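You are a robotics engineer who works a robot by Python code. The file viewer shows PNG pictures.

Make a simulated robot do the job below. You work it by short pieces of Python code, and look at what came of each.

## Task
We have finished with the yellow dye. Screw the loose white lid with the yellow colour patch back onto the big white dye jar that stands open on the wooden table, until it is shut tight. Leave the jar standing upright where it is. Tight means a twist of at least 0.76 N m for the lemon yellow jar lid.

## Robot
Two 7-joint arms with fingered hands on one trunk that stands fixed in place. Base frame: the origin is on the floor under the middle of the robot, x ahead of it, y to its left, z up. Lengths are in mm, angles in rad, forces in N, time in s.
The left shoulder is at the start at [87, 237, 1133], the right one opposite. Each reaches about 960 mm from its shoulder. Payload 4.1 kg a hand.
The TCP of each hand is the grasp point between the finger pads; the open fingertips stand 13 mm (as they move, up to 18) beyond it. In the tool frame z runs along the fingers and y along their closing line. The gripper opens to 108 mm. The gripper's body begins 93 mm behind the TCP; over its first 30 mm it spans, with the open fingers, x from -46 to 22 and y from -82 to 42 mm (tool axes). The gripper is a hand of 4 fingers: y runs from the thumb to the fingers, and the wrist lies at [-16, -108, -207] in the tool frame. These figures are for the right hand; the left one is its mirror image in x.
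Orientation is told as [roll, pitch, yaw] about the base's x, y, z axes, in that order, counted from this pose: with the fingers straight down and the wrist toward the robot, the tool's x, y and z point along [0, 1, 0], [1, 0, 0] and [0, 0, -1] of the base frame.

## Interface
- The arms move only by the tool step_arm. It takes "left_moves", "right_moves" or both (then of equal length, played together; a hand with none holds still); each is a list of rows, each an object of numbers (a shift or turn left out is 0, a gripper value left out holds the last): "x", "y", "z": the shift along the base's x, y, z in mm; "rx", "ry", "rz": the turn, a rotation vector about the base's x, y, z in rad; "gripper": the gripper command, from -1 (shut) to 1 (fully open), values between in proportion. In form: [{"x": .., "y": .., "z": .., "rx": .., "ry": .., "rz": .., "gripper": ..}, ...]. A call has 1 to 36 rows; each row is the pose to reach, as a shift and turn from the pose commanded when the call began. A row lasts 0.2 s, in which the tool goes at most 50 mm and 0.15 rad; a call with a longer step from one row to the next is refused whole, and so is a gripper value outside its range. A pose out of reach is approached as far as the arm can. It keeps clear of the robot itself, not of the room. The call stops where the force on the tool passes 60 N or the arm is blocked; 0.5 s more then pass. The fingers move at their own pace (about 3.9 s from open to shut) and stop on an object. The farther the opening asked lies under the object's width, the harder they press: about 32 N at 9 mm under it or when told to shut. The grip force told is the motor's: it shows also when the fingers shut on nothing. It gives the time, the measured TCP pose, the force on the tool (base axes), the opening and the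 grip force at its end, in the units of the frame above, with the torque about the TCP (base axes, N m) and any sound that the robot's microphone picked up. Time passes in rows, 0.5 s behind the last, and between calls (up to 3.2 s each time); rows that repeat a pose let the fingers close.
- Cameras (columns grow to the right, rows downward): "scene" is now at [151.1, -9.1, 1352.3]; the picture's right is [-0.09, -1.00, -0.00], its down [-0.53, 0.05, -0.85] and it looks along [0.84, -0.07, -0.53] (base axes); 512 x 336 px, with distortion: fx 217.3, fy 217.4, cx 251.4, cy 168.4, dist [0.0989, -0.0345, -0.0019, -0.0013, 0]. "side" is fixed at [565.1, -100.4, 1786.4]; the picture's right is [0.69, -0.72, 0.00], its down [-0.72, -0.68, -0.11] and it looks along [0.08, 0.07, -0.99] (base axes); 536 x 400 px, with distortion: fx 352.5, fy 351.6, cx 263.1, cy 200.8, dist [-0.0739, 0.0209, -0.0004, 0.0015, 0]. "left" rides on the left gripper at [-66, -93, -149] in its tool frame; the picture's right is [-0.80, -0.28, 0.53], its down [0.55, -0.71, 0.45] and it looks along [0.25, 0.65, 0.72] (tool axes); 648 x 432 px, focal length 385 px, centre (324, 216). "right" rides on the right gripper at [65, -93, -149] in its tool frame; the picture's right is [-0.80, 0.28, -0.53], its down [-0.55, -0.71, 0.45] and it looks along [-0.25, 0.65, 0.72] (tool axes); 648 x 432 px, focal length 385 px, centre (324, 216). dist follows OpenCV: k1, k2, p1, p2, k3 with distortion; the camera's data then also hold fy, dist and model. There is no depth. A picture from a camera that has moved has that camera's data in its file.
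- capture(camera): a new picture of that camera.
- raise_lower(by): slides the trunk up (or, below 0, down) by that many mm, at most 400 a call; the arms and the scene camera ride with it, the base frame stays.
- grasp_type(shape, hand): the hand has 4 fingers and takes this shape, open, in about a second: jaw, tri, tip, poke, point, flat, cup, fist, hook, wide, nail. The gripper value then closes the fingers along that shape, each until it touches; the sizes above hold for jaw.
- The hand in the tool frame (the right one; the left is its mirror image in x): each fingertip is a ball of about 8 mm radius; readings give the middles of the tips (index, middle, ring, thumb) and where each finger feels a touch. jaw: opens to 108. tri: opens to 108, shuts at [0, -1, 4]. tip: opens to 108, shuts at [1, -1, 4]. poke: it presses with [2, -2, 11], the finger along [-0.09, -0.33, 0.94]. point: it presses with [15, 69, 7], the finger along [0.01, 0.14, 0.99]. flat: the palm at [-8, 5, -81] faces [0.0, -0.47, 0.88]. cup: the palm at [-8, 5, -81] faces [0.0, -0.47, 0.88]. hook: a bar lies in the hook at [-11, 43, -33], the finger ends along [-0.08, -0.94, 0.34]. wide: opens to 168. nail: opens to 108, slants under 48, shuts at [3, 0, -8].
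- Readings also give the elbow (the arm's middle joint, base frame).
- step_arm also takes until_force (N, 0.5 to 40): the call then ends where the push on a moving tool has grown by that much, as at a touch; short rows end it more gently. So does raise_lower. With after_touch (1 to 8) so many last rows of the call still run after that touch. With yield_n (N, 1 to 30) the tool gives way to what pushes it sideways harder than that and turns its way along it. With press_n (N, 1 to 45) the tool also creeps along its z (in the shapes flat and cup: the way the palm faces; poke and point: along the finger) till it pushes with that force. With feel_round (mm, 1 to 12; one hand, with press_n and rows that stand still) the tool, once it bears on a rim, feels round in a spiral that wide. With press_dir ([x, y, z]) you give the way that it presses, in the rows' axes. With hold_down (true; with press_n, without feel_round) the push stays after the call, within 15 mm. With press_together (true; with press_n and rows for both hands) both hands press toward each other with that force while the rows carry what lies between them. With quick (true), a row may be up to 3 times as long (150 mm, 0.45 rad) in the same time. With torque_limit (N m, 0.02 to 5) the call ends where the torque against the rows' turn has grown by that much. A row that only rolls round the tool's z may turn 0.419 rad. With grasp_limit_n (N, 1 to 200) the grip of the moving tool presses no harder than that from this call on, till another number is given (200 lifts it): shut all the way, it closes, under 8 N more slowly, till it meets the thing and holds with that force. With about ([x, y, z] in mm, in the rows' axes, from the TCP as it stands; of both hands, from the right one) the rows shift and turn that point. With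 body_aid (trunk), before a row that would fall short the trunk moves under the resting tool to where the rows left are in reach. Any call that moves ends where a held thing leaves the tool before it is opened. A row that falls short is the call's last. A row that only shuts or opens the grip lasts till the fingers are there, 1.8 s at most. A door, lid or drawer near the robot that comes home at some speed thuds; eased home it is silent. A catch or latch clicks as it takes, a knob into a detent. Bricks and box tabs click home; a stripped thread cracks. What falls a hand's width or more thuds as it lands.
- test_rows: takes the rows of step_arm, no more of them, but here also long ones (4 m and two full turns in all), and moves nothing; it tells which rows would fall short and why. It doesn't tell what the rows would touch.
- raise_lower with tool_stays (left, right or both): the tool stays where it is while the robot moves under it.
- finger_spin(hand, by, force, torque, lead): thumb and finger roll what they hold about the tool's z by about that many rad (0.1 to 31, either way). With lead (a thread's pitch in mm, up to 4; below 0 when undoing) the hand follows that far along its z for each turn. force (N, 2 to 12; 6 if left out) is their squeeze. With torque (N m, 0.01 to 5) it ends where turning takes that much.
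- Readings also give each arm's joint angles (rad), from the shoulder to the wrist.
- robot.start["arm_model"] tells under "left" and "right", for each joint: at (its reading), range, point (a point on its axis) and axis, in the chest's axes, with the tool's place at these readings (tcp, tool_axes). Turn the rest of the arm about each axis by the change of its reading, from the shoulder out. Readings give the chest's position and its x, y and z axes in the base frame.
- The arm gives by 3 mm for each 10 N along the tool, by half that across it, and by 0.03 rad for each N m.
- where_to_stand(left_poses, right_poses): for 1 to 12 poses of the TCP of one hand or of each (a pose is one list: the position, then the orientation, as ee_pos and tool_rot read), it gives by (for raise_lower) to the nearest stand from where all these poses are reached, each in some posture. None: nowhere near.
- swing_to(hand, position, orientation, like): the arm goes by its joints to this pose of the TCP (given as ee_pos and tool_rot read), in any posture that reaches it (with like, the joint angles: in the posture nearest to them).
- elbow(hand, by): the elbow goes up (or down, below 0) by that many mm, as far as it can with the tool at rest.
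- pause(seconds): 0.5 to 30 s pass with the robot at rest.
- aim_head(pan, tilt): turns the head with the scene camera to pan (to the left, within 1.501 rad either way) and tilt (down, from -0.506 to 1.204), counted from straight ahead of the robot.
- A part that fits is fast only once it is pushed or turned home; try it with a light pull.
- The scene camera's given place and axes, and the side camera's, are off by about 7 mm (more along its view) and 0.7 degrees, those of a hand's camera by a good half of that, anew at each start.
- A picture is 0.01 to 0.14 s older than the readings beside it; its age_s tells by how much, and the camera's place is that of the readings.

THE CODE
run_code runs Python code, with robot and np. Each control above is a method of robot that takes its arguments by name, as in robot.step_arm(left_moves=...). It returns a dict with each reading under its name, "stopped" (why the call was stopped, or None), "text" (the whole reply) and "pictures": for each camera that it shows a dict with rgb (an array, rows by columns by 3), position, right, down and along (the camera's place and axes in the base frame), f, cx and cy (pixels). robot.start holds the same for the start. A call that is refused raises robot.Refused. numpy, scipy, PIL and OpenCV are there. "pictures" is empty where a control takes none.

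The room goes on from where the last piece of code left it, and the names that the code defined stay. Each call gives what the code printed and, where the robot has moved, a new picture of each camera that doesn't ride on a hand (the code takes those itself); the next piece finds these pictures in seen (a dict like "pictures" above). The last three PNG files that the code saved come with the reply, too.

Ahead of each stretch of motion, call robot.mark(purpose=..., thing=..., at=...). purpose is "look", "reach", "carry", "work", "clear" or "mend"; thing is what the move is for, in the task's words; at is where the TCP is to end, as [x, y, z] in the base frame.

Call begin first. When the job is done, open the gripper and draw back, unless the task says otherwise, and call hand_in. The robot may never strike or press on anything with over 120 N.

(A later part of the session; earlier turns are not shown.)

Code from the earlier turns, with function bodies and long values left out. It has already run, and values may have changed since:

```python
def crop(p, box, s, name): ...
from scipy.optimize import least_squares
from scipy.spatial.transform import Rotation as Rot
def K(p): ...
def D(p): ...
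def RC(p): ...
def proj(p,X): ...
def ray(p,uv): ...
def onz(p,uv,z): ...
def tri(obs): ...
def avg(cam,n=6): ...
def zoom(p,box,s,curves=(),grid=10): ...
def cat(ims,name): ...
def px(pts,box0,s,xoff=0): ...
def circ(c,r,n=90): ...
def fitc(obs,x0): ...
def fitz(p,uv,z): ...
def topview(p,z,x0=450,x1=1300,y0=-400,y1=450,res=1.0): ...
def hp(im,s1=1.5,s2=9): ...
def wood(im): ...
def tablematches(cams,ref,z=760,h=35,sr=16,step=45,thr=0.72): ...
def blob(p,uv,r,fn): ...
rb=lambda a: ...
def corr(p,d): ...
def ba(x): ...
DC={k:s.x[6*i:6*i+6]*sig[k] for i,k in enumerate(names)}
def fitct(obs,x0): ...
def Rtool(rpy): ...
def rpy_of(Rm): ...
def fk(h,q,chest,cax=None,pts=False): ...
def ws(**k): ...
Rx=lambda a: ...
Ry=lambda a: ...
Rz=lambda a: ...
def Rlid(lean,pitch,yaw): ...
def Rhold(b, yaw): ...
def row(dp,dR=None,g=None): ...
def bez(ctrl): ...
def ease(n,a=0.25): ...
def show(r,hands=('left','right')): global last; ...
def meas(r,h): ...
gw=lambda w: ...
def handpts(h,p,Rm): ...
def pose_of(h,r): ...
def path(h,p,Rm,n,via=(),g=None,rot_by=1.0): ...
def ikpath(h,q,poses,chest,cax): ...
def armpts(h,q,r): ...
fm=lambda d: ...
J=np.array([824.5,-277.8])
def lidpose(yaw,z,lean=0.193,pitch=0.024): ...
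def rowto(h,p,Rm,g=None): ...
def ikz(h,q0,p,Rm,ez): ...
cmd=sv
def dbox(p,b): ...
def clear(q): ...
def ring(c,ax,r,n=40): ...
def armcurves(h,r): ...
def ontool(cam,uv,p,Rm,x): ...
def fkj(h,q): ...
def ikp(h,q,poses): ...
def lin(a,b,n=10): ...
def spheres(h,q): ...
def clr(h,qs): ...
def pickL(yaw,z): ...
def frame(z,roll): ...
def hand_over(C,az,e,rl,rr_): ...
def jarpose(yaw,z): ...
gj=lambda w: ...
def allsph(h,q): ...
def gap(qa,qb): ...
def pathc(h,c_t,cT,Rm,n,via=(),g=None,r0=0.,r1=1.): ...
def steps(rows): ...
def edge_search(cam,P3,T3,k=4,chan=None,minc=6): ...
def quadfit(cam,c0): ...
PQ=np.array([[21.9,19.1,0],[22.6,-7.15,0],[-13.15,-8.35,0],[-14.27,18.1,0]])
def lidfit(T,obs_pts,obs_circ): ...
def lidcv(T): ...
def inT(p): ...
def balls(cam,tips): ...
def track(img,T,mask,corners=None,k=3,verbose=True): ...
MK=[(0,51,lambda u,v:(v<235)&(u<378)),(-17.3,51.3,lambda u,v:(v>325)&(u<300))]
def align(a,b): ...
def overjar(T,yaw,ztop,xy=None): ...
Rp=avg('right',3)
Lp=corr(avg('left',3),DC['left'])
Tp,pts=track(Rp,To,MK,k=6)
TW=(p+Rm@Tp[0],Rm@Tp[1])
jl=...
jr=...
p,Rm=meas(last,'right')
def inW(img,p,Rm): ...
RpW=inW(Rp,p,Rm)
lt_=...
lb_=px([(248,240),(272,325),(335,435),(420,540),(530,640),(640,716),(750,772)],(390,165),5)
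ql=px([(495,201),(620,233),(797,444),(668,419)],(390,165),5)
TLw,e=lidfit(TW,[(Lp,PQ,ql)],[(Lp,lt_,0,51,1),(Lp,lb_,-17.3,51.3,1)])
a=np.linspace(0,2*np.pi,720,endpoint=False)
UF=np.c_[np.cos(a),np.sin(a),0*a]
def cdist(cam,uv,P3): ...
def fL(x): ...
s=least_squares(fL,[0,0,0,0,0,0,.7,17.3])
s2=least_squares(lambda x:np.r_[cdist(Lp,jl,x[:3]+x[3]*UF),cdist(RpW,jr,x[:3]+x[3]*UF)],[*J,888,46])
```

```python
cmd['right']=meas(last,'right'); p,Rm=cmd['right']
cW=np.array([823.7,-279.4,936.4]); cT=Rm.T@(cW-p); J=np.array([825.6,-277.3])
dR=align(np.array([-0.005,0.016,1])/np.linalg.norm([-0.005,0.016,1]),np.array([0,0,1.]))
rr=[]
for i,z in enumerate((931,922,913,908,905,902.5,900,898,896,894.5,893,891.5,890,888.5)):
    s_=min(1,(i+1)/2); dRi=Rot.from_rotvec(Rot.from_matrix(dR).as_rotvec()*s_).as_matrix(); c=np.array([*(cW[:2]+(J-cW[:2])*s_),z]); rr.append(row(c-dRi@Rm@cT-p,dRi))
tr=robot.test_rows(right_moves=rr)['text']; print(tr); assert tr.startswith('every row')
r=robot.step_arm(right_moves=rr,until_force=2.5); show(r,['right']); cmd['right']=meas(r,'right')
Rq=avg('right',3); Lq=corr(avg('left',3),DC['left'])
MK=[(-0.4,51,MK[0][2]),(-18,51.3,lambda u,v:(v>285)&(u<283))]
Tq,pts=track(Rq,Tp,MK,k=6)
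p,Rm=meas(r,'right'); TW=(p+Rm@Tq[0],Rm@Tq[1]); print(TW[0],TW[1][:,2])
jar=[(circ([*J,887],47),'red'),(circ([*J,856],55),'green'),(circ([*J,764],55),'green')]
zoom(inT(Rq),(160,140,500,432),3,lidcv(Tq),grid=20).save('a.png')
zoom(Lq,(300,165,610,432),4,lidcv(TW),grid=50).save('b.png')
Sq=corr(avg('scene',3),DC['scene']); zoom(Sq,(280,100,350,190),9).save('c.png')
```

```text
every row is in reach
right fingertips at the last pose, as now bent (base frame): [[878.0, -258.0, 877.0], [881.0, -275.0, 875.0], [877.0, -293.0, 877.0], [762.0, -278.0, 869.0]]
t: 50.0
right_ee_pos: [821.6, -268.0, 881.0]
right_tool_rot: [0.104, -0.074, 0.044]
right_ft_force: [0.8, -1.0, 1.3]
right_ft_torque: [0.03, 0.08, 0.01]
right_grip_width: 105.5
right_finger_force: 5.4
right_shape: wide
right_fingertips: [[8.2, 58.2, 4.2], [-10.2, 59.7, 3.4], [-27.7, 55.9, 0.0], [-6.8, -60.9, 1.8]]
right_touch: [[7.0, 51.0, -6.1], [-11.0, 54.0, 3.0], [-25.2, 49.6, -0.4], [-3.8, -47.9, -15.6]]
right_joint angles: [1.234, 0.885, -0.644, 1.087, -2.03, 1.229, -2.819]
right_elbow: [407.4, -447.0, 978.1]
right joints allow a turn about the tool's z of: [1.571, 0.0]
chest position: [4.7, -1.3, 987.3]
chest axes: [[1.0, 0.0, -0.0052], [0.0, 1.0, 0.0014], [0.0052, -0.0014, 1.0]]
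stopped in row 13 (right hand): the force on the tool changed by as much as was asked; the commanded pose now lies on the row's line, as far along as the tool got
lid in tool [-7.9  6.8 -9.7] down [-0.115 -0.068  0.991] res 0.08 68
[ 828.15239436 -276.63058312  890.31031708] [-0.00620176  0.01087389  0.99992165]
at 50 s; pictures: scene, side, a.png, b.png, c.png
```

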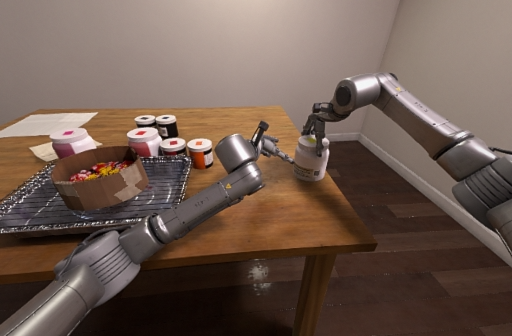

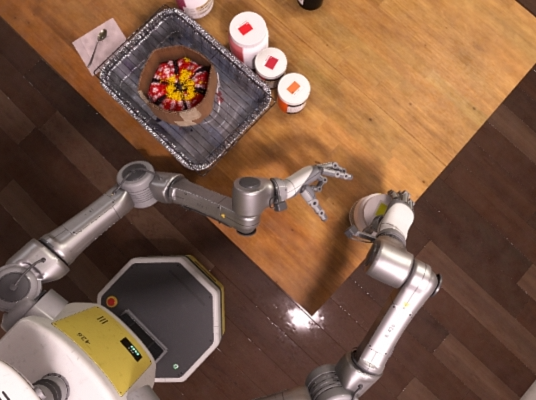

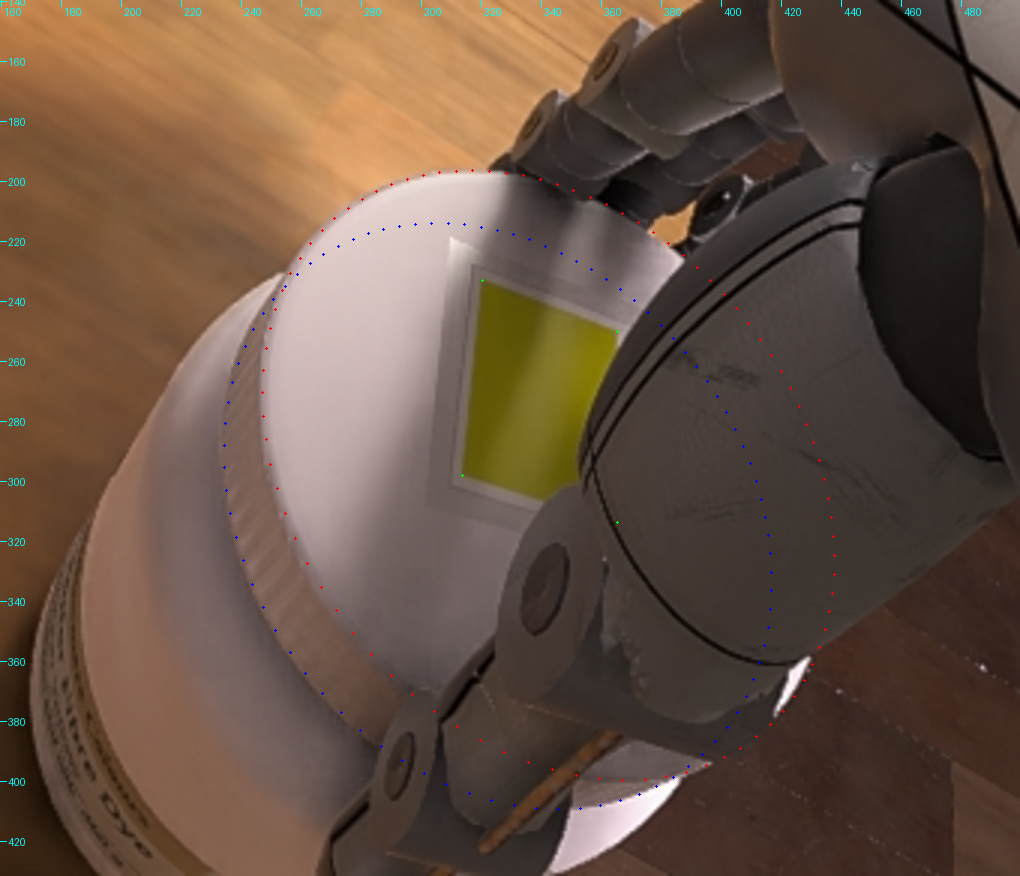

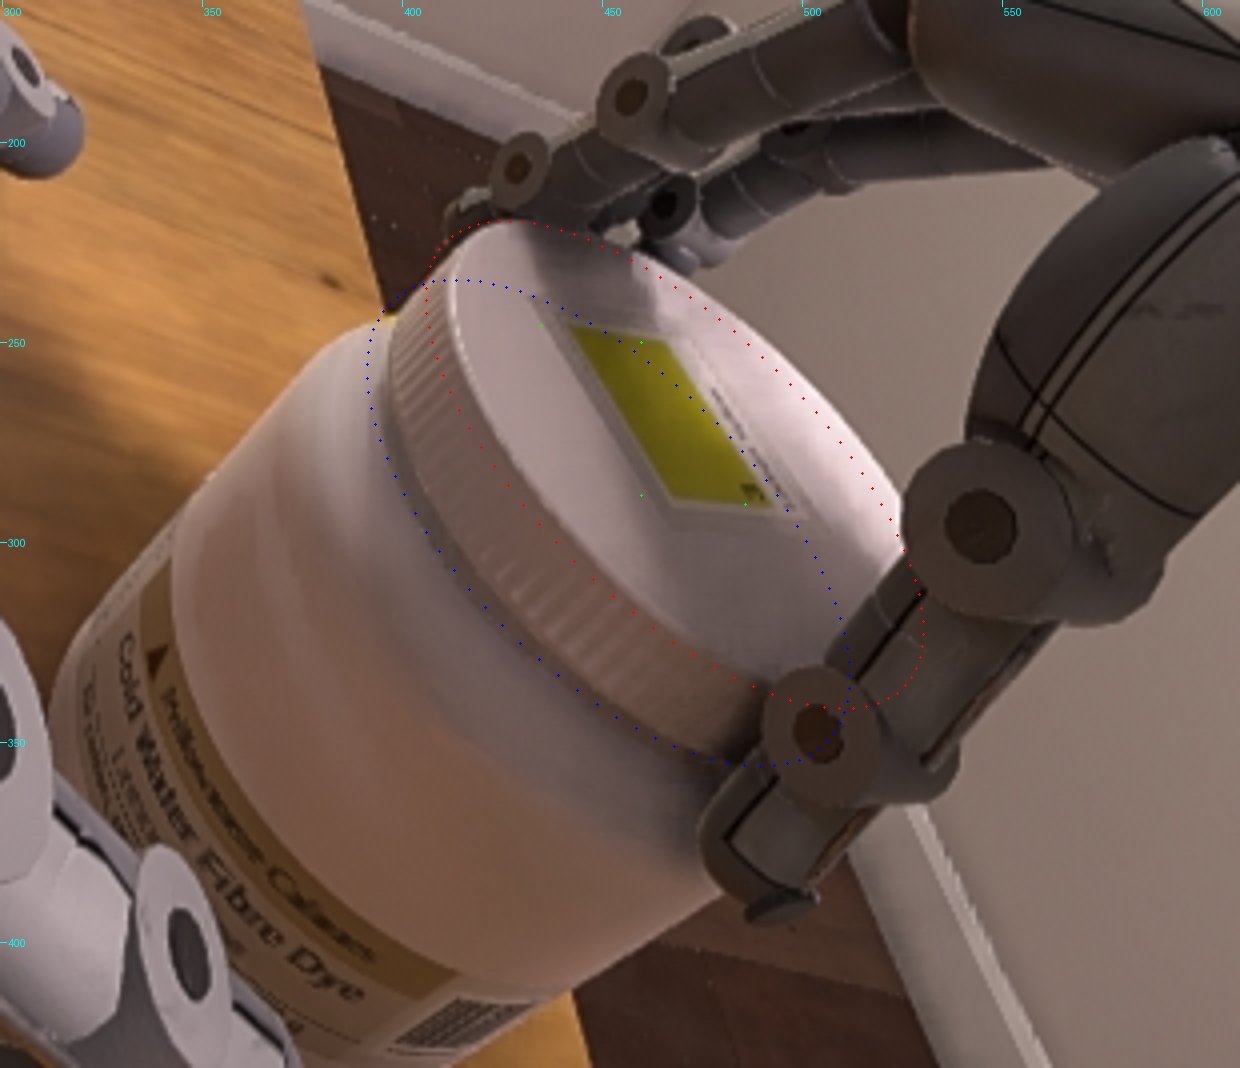

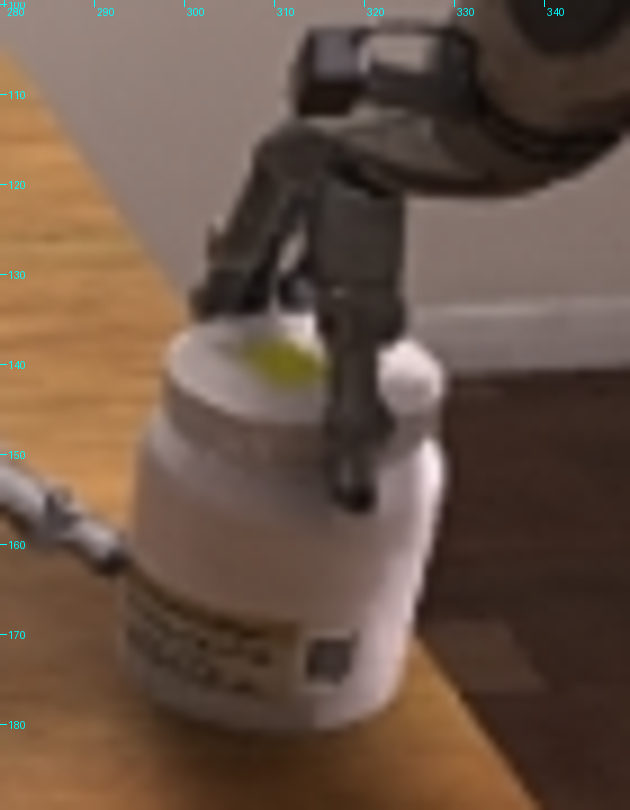

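```python
chp=np.array(last['chest position'])+[2,0,-2];cax=last['chest axes']
cmd['left']=meas(last,'left'); yh=-1.33; Rh=Rhold(0.42,yh); fw=np.array([np.cos(yh),np.sin(yh),0])
J=np.array([825.2,-277.3]); ph=np.array([*J,807])-8*fw-3*Rh[:,1]
ll=path('left',ph,Rh,11,via=[ph-60*Rh[:,2]],g=gw(148),rot_by=0.8)
qa,e1,m1=ikp('left',last['left_joint angles'],[pose_of('left',a) for a in ll]); print([ (c['table'],c['tray']) for c in map(clear,qa)])
tr=robot.test_rows(left_moves=ll)['text']; print(tr); assert tr.startswith('every row')
robot.mark(purpose='reach',thing='big white dye jar',at=[float(a) for a in ph])
r=robot.grasp_type(shape='wide',hand='left'); print(r['left_grip_width'],r['left_fingertips'])
r=robot.step_arm(left_moves=ll); show(r); cmd['left']=[ph,Rh]; print(ph,clear(r['left_joint angles']))
Lr=corr(avg('left',3),DC['left']); p,Rm=meas(r,'left'); tips=p+np.array(r['left_fingertips'])@Rm.T; print(tips,np.linalg.norm(tips[:,:2]-J,axis=1))
zoom(Lr,(0,0,648,432),2,jar,grid=50).save('a.png'); Rr_=avg('right',3); zoom(Rr_,(0,0,648,432),2,grid=50).save('b.png')
Sr=corr(avg('scene',3),DC['scene']); zoom(Sr,(170,90,350,240),6).save('c.png')
```

```text
[(23, 18), (21, 16), (20, 14), (20, 15), (20, 16), (21, 21), (17, 28), (15, 39), (15, 51), (15, 59), (16, 62)]
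every row is in reach
left fingertips at the last pose, as now bent (base frame): [[881.0, -262.0, 814.0], [881.0, -255.0, 796.0], [798.0, -207.0, 807.0], [761.0, -283.0, 800.0]]
155.2 [[-8.8, 90.2, -18.1], [9.6, 90.0, -16.9], [28.5, 87.7, -19.2], [9.7, -85.8, -11.1]]
t: 53.7
left_ee_pos: [820.9, -268.8, 806.2]
left_tool_rot: [-1.15, 0.003, 0.238]
left_ft_force: [1.0, 0.7, -0.2]
left_ft_torque: [-0.01, -0.01, 0.01]
left_grip_width: 147.5
left_finger_force: 0.0
left_shape: wide
left_fingertips: [[-9.5, 82.1, -9.7], [10.3, 81.5, -9.0], [27.1, 81.2, -14.1], [9.6, -81.8, -9.2]]
left_joint angles: [1.175, -0.016, -0.929, 0.911, 0.19, -0.511, 2.11]
left_elbow: [424.1, 134.3, 840.5]
right_ee_pos: [821.6, -268.2, 880.9]
right_tool_rot: [0.104, -0.074, 0.044]
right_ft_force: [1.4, -0.6, 1.6]
right_ft_torque: [-0.01, 0.12, 0.0]
right_grip_width: 105.8
right_finger_force: 5.3
right_shape: wide
right_fingertips: [[8.2, 58.2, 4.2], [-10.2, 59.7, 3.4], [-27.1, 56.4, 0.1], [-5.9, -59.8, 2.3]]
right_touch: [[7.0, 51.0, -5.3], [-11.2, 53.7, 4.1], [-25.9, 50.0, -0.4], [-4.6, -48.1, -16.1]]
right_joint angles: [1.236, 0.885, -0.644, 1.087, -2.03, 1.23, -2.817]
right_elbow: [407.4, -447.0, 978.1]
left joints allow a turn about the tool's z of: [0.873, -0.873]
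chest position: [4.8, -1.7, 986.9]
chest axes: [[1.0, 0.0, -0.0053], [0.0, 1.0, 0.0018], [0.0053, -0.0018, 1.0]]
[ 820.37874644 -270.24624114  807.        ] {'table': 20, 'tray': 54, 'collar': 152, 'jar': 10}
[[ 899.54971808 -244.60230589  818.58722913]
 [ 897.15691061 -237.51760893  800.23044451]
 [ 894.11133229 -226.40469058  786.98025589]
 [ 738.48729282 -276.11692254  801.44097278]] [81.22203998 82.22186828 85.66857206 86.72077755]
at 54 s; pictures: scene, side, a.png, b.png, c.png
```

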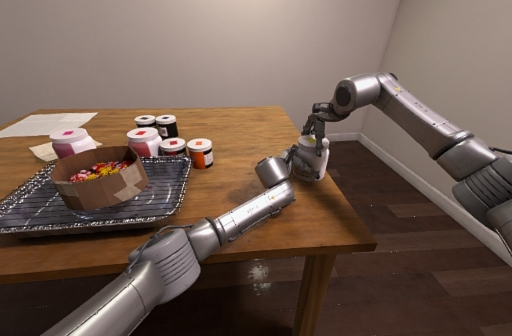

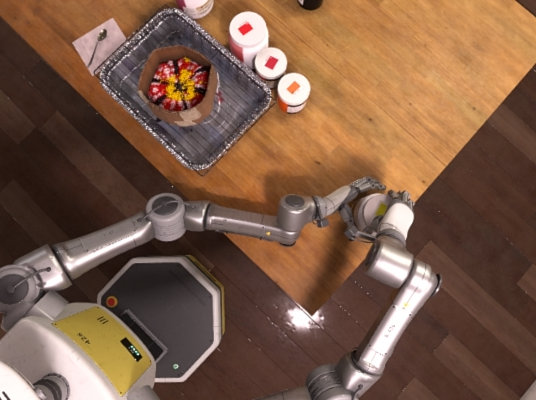

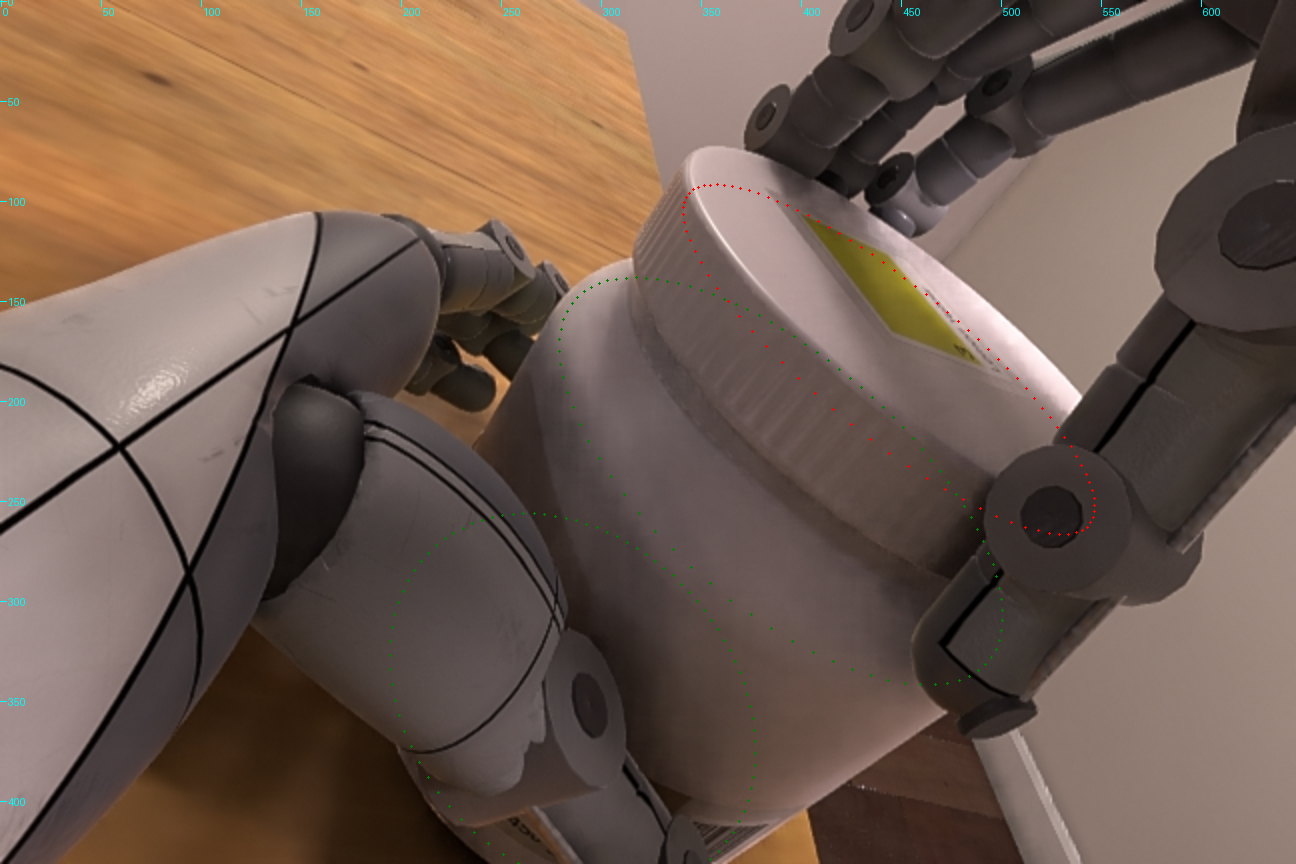

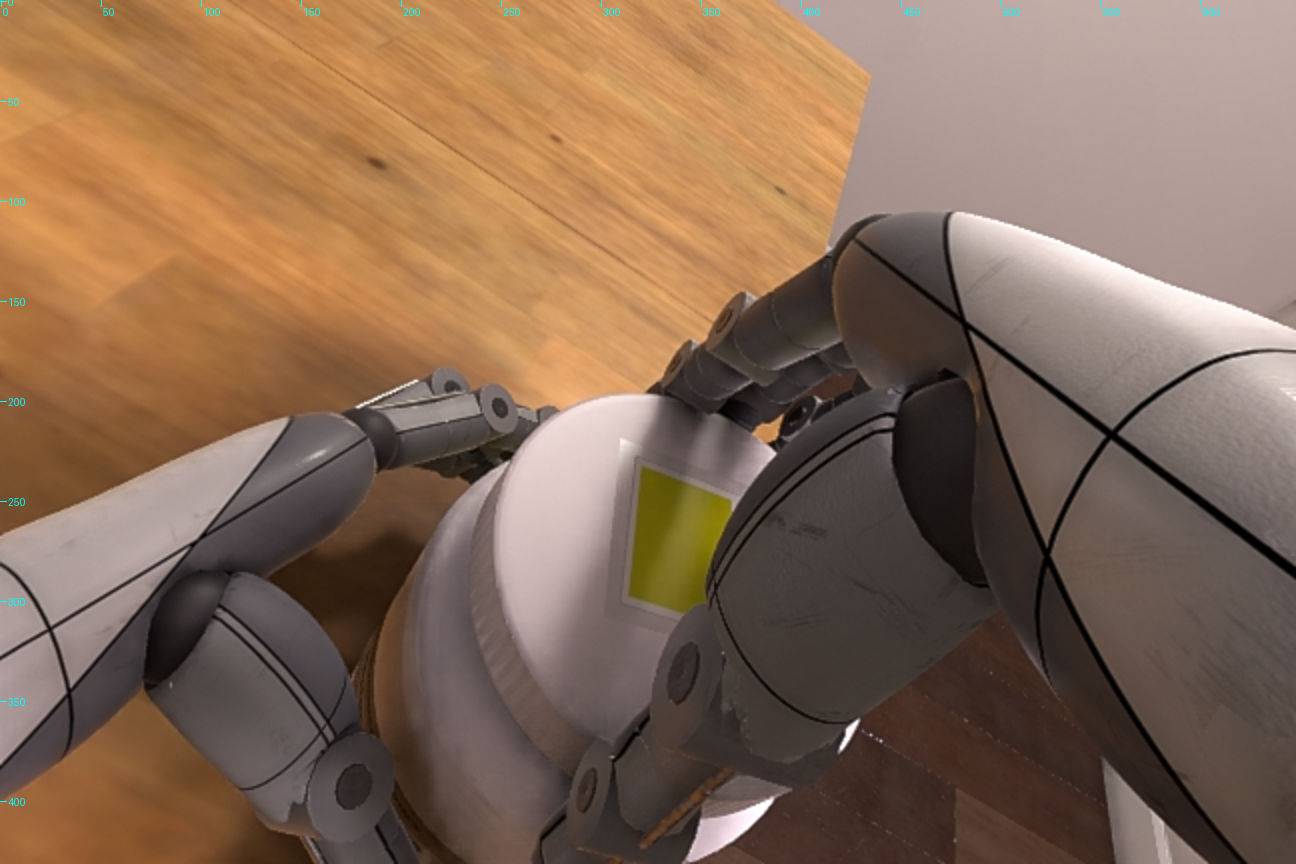

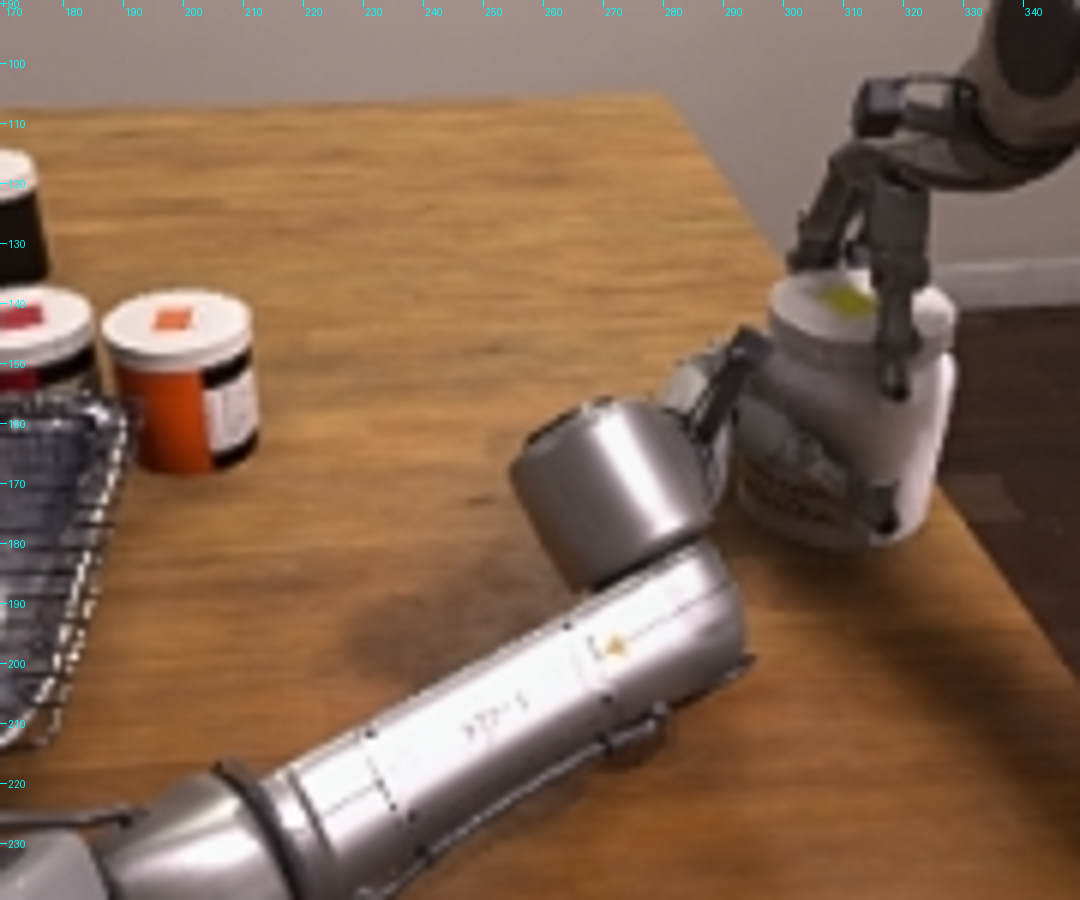

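```python
robot.mark(purpose='work',thing='big white dye jar',at=[float(a) for a in ph])
r=robot.step_arm(left_moves=[row([0,0,0],g=-1)]*3,grasp_limit_n=14); show(r)
Ls=corr(avg('left',3),DC['left']); p,Rm=meas(r,'left'); tips=p+np.array(r['left_fingertips'])@Rm.T; print(np.linalg.norm(tips[:,:2]-J,axis=1))
zoom(Ls,(0,0,648,432),2,jar,grid=50).save('a.png'); Rs_=avg('right',3); zoom(Rs_,(0,0,648,432),2,grid=50).save('b.png')
```

```text
t: 56.6
left_ee_pos: [821.9, -267.4, 807.3]
left_tool_rot: [-1.152, 0.008, 0.242]
left_ft_force: [5.2, 5.2, 2.1]
left_mean force: [2.01, 1.94, 0.96]
left_ft_torque: [-0.04, 0.12, -0.06]
left_grip_width: 106.1
left_finger_force: 13.3
left_shape: wide
left_fingertips: [[-9.9, 61.9, 3.3], [10.3, 56.2, 3.2], [27.1, 55.6, 1.9], [8.1, -65.5, 0.1]]
left_touch: [[-10.2, 48.6, -17.3], [9.0, 50.8, 5.4], [26.0, 48.6, 1.7], [6.0, -58.1, -6.2]]
left_joint angles: [1.176, -0.01, -0.93, 0.913, 0.202, -0.513, 2.107]
left_elbow: [428.9, 135.1, 843.0]
right_ee_pos: [821.5, -269.6, 881.7]
right_tool_rot: [0.104, -0.076, 0.044]
right_ft_force: [-3.0, -2.5, 0.0]
right_mean force: [-1.3, -1.54, 1.23]
right_ft_torque: [0.01, 0.03, 0.03]
right_grip_width: 105.5
right_finger_force: 5.1
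right_shape: wide
right_fingertips: [[7.5, 55.7, 3.8], [-10.3, 58.0, 4.4], [-27.9, 55.5, -0.4], [-7.6, -61.0, 2.5]]
right_touch: [[7.2, 49.5, -6.5], [-10.4, 51.2, 3.3], [-25.8, 47.4, -0.2], [-7.1, -51.5, -14.5]]
right_joint angles: [1.232, 0.887, -0.642, 1.091, -2.03, 1.229, -2.817]
right_elbow: [413.0, -448.4, 975.6]
left joints allow a turn about the tool's z of: [0.873, -0.873]
chest position: [4.6, -1.5, 986.9]
chest axes: [[1.0, 0.0, -0.0051], [0.0, 1.0, 0.0016], [0.0051, -0.0016, 1.0]]
[61.22064314 56.49899958 58.00569056 67.7684683 ]
at 57 s; pictures: scene, side, a.png, b.png
```

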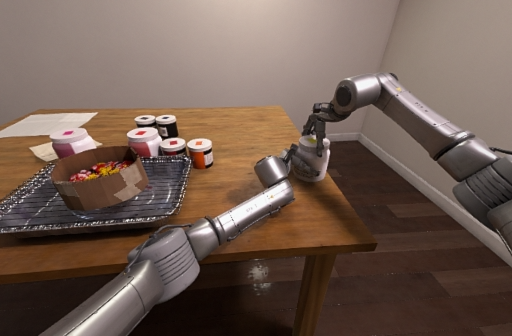

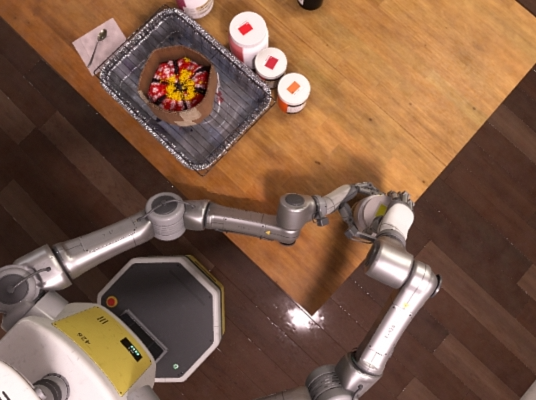

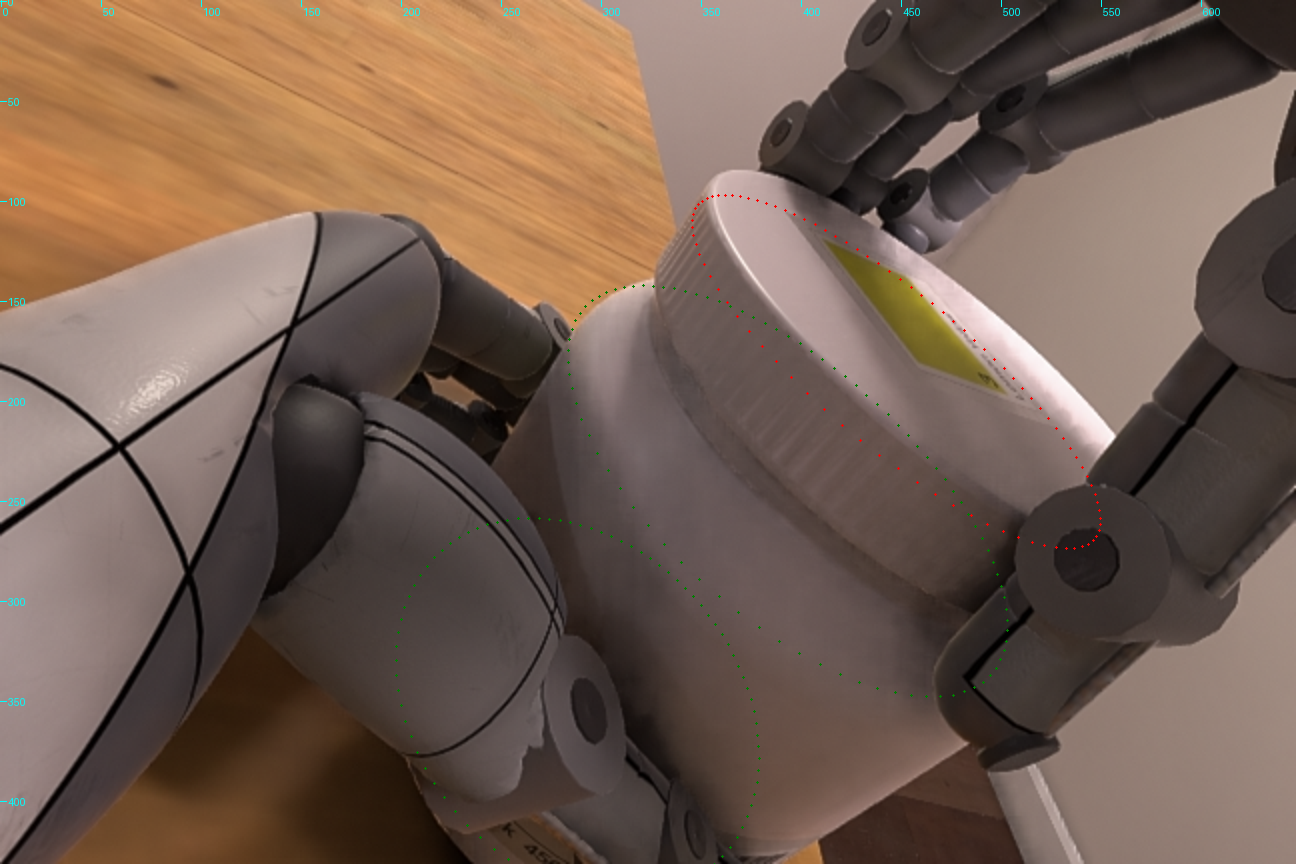

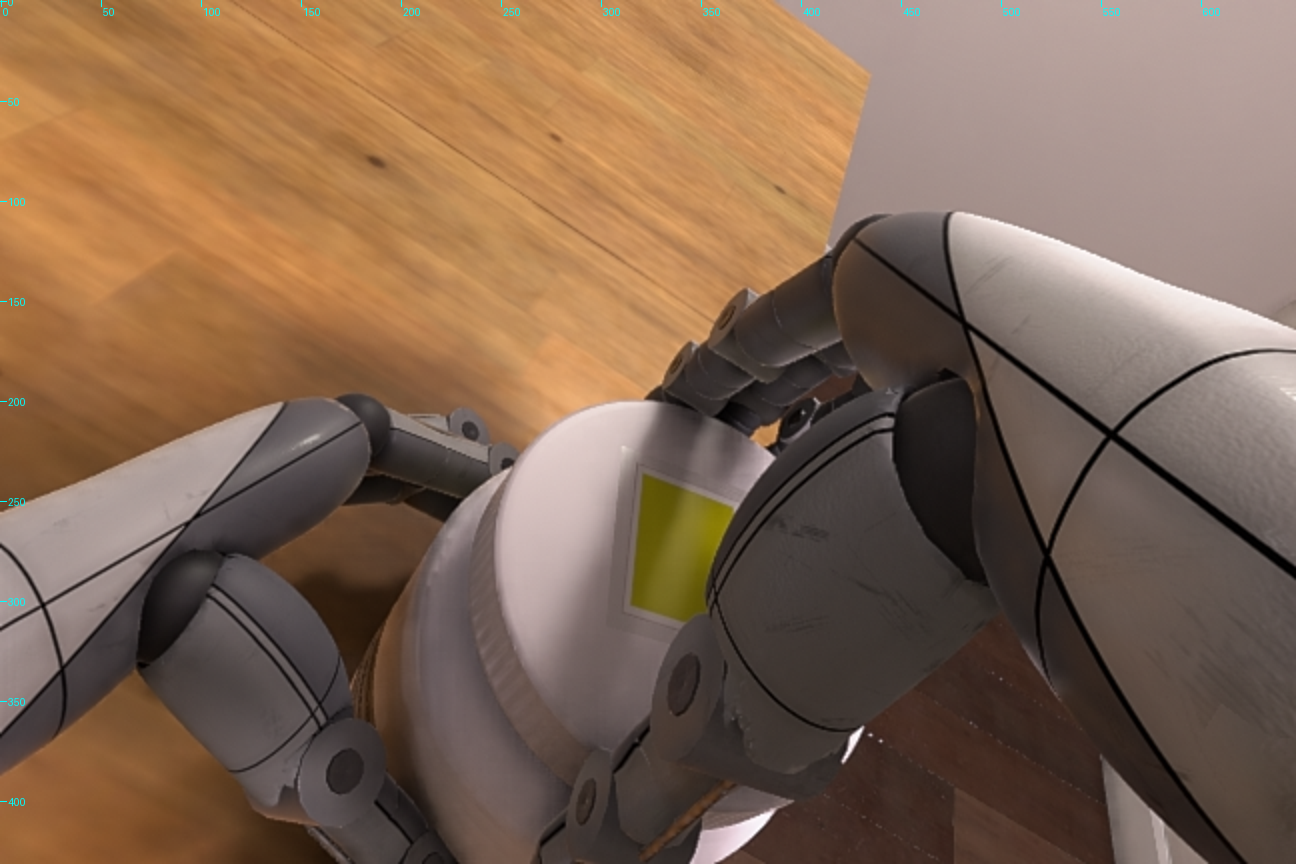

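```python
p,Rm=meas(last,'right'); RsW=inW(Rs_,p,Rm)
for nm,ul,ur in[('dome line crossing',(295/2,325/2),(262/2,490/2)),('dome top',(400/2,235/2),(335/2,420/2)),('seam top',(317/2,213/2),(280/2,440/2))]:
    X,e=tri([(Ls,ul),(RsW,ur)]); print(nm,np.round(X),e,'radius',np.round(np.linalg.norm(X[:2]-J)),'az',np.round(np.arctan2(X[1]-J[1],X[0]-J[0]),2))
Ts_,_=track(Rs_,Tq,MK,k=7); print(p+Rm@Ts_[0],Rm@Ts_[1][:,2],'thumb',p+Rm@np.array(last['right_fingertips'][3]))
ab=Rm@np.array([-9,2,-12.]); print(ab,p+ab)
def stroke(ab,ang,n,g=None,dz=0): return [row(ab-Rz(ang*s)@ab+[0,0,dz*s],Rz(ang*s),g) for s in ease(n,0.12)]
for ang in(-1.7,-1.9): print(robot.test_rows(right_moves=stroke(ab,ang,15))['text'],steps(stroke(ab,ang,15)))
```

```text
dome line crossing [ 811. -179.  850.] [array([2.5, 2.2]), array([-1.3, -1.5])] radius 99.0 az 1.71
dome top [ 829. -187.  863.] [array([-3. , -3.3]), array([1.7, 2.3])] radius 91.0 az 1.53
seam top [ 816. -178.  867.] [array([5.6, 4.9]), array([-3.2, -3.1])] radius 100.0 az 1.67
lid in tool [-9.3  5.4 -9.5] down [-0.111 -0.069  0.991] res 0.1 65
[ 826.73418855 -279.5637286   890.55787979] [-0.00769264  0.00724259  0.99994418] thumb [ 761.30447676 -279.55678978  873.80244851]
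[  1.60637386 -10.13627603  11.12094741] [ 823.10637386 -279.73627603  892.82094741]
every row is in reach
right fingertips at the last pose, as now bent (base frame): [[837.0, -335.0, 882.0], [819.0, -336.0, 881.0], [801.0, -331.0, 883.0], [831.0, -217.0, 874.0]] (np.float64(1.3), np.float64(0.129))
right hand would fall short: row 13, 14, 15 (row 13: the arm is stretched; short by 1.0 mm and 0.087 rad; no clear posture reaches the last pose from here; it does with the tool turned by [0.244, -0.454, 0.07] rad about the base axes; with body_aid the robot looks for a place from which the rows are in reach)
right fingertips at the last pose, as now bent (base frame): [[825.0, -337.0, 882.0], [807.0, -334.0, 881.0], [791.0, -326.0, 883.0], [843.0, -220.0, 874.0]] (np.float64(1.5), np.float64(0.144))
at 57 s; pictures: scene, side
```

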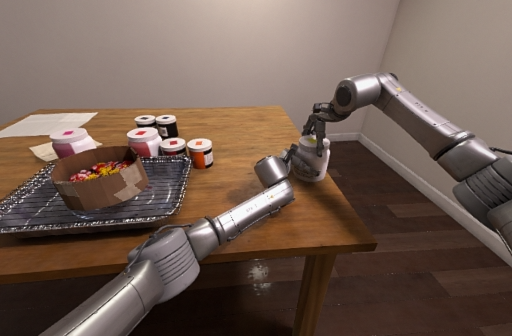

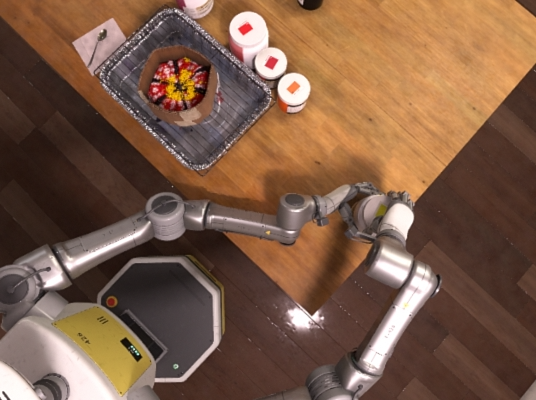

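```python
ab=np.array([823.5,-279.7,893])-p
robot.mark(purpose='work',thing='white lid with the yellow colour patch',at=[float(a) for a in p+ab-Rz(-1.65)@ab])
r=robot.step_arm(right_moves=stroke(ab,-1.65,14,g=-1),grasp_limit_n=14,press_n=6,press_dir=[0,0,-1],torque_limit=0.5); show(r)
def look(T0_,k=8):
    global Rt_,Lt_,St_
    Rt_=avg('right',3);Lt_=corr(avg('left',3),DC['left']);St_=corr(avg('scene',3),DC['scene'])
    p,Rm=meas(last,'right')
    try:
        T,pts=track(Rt_,T0_,MK,k=k); W=Rm@T[1]; print('lid',np.round(p+Rm@T[0],1),np.round(W[:,2],3),'yaw',round(np.arctan2(W[1,0],W[0,0]),3))
    except Exception as ex: print(ex); T=T0_
    cat([zoom(Lt_,(170,30,648,432),2,jar,grid=50),zoom(inT(Rt_),(130,130,460,432),2,lidcv(T),grid=50)],'a.png')
    return T
Tt=look(Ts_)
```

```text
t: 60.1
left_ee_pos: [822.1, -267.5, 807.7]
left_tool_rot: [-1.15, 0.012, 0.244]
left_ft_force: [8.3, 2.2, 3.4]
left_ft_torque: [-0.02, 0.32, 0.06]
left_grip_width: 106.1
left_finger_force: 14.2
left_shape: wide
left_fingertips: [[-8.6, 63.1, 3.3], [9.6, 57.9, 4.0], [26.8, 55.3, -0.2], [7.9, -65.3, 1.3]]
left_touch: [[-9.7, 48.8, -17.2], [9.3, 51.3, 4.2], [27.1, 49.3, 1.6], [5.9, -56.2, -4.7]]
left_joint angles: [1.182, -0.016, -0.929, 0.902, 0.211, -0.515, 2.105]
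left_elbow: [426.3, 133.4, 843.5]
right_ee_pos: [833.8, -278.1, 881.3]
right_tool_rot: [0.1, -0.065, -1.608]
right_ft_force: [-8.5, -2.9, 4.6]
right_ft_torque: [0.15, 0.03, 0.09]
right_grip_width: 104.0
right_finger_force: 13.7
right_shape: wide
right_fingertips: [[7.5, 55.7, 3.8], [-9.7, 59.8, 3.7], [-27.9, 56.3, 0.7], [-6.5, -56.7, 2.5]]
right_touch: [[7.3, 51.4, -4.6], [-10.6, 54.2, 4.7], [-26.8, 51.1, 0.9], [-3.9, -46.5, -15.8]]
right_joint angles: [1.658, 0.405, -0.873, 0.267, -2.674, 1.789, -1.492]
right_elbow: [472.7, -231.2, 1061.1]
right joints allow a turn about the tool's z of: [0.0, -1.745]
chest position: [4.9, -1.5, 985.6]
chest axes: [[1.0, 0.0, -0.0043], [0.0, 1.0, 0.0007], [0.0043, -0.0007, 1.0]]
lid in tool [ -9.5   6.4 -11.1] down [-0.103 -0.069  0.992] res 0.1 64
lid [ 823.  -283.4  891.8] [ 0.003 -0.004  1.   ] yaw -1.417
at 60 s; pictures: scene, side, a.png
```

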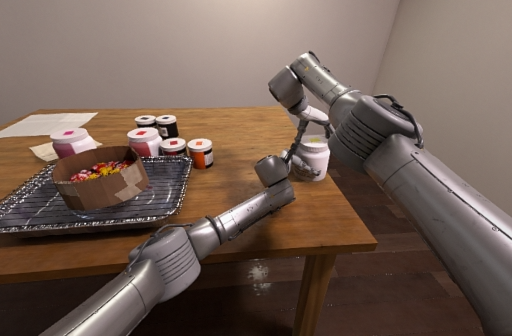

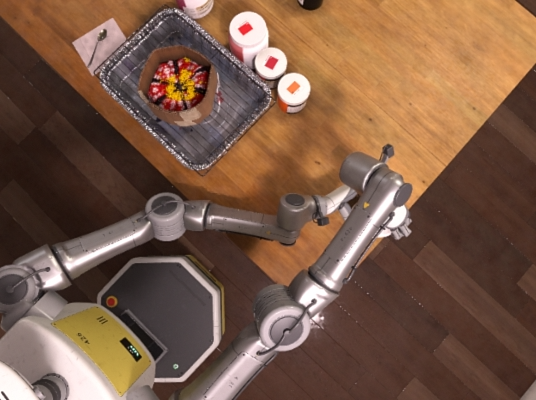

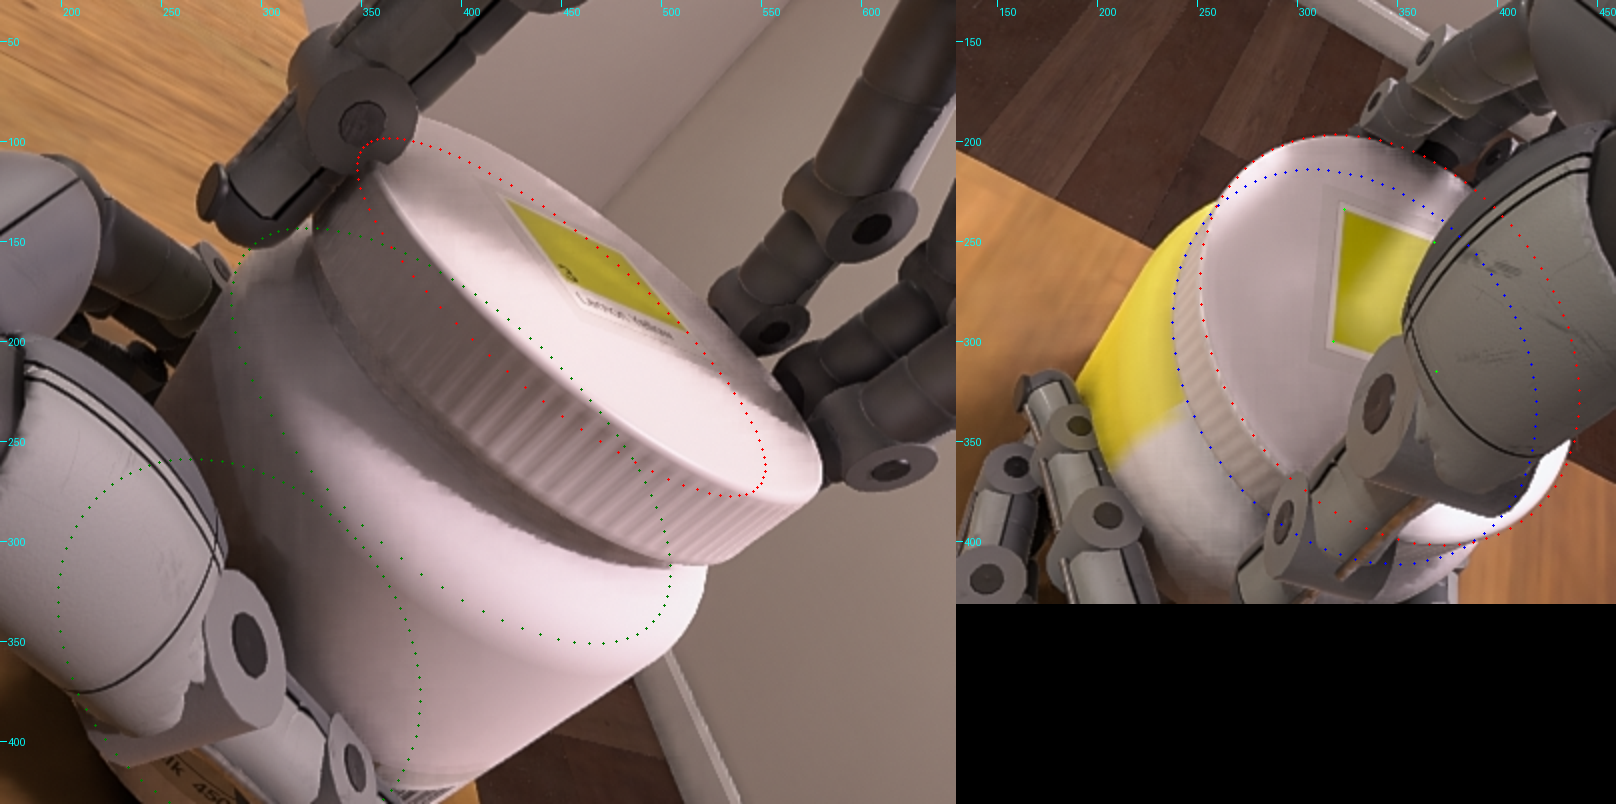

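```python
AX=np.array([822.2,-280.4]); cTool=np.array([-8.7,2,-11.5])
def rpose(yaw,z): Rm=Rlid(0.1,0.065,yaw); return np.array([*AX,z])-Rm@cTool,Rm
def back(yaw1,z):
    cmd['right']=meas(last,'right'); y0=last['right_tool_rot'][2]; n=int(np.ceil(abs(yaw1-y0)/0.125))
    rows=[rowto('right',*rpose(y0,z+1),g=gw(120)),rowto('right',*rpose(y0,z+3),g=gw(120)),rowto('right',*rpose(y0,z+4),g=gw(120))]
    rows+=[rowto('right',*rpose(y0+(yaw1-y0)*s,z+4*min(1,(1-s)*4)),g=gw(120)) for s in ease(n,0.12)]
    tr=robot.test_rows(right_moves=rows)['text']; assert tr.startswith('every row'),tr
    robot.mark(purpose='reach',thing='white lid with the yellow colour patch',at=[float(a) for a in rpose(yaw1,z)[0]])
    return robot.step_arm(right_moves=rows)
r=back(0.04,892.0); show(r)
p,Rm=meas(r,'right'); Tg=(np.array([-8,5,-10.5]),Rm.T@Rz(-1.417))
Rt_=avg('right',3);Lt_=corr(avg('left',3),DC['left'])
cat([zoom(Lt_,(170,30,648,432),2,jar,grid=50),zoom(inT(Rt_),(130,130,460,432),2,lidcv(Tg),grid=50)],'a.png')
```

```text
t: 64.0
left_ee_pos: [820.9, -270.8, 808.2]
left_tool_rot: [-1.148, 0.006, 0.239]
left_ft_force: [0.1, 0.6, 2.7]
left_ft_torque: [0.0, 0.08, 0.02]
left_grip_width: 106.4
left_finger_force: 14.4
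left_shape: wide
left_fingertips: [[-8.6, 62.1, 2.9], [9.7, 56.2, 4.1], [27.0, 53.9, 0.8], [7.6, -66.0, 0.2]]
left_touch: [[-10.1, 47.9, -16.4], [9.0, 51.0, 6.1], [26.1, 47.3, 1.4], [6.4, -58.5, -4.7]]
left_joint angles: [1.176, -0.016, -0.929, 0.911, 0.194, -0.515, 2.108]
left_elbow: [428.8, 134.4, 843.4]
right_ee_pos: [821.8, -269.3, 878.6]
right_tool_rot: [0.103, -0.072, 0.044]
right_ft_force: [0.3, 0.8, 0.6]
right_ft_torque: [0.03, -0.01, -0.01]
right_grip_width: 122.3
right_finger_force: 0.0
right_shape: wide
right_fingertips: [[7.9, 67.1, 0.6], [-9.9, 67.9, 0.3], [-28.2, 68.2, -3.4], [-8.5, -67.6, -2.4]]
right_joint angles: [1.36, 0.979, -0.983, 1.08, -1.808, 1.068, -2.761]
right_elbow: [402.0, -458.8, 1022.6]
right joints allow a turn about the tool's z of: [1.571, 0.0]
chest position: [4.2, -2.3, 986.9]
chest axes: [[1.0, 0.0, -0.0051], [0.0, 1.0, 0.0018], [0.0051, -0.0018, 1.0]]
at 64 s; pictures: scene, side, a.png
```

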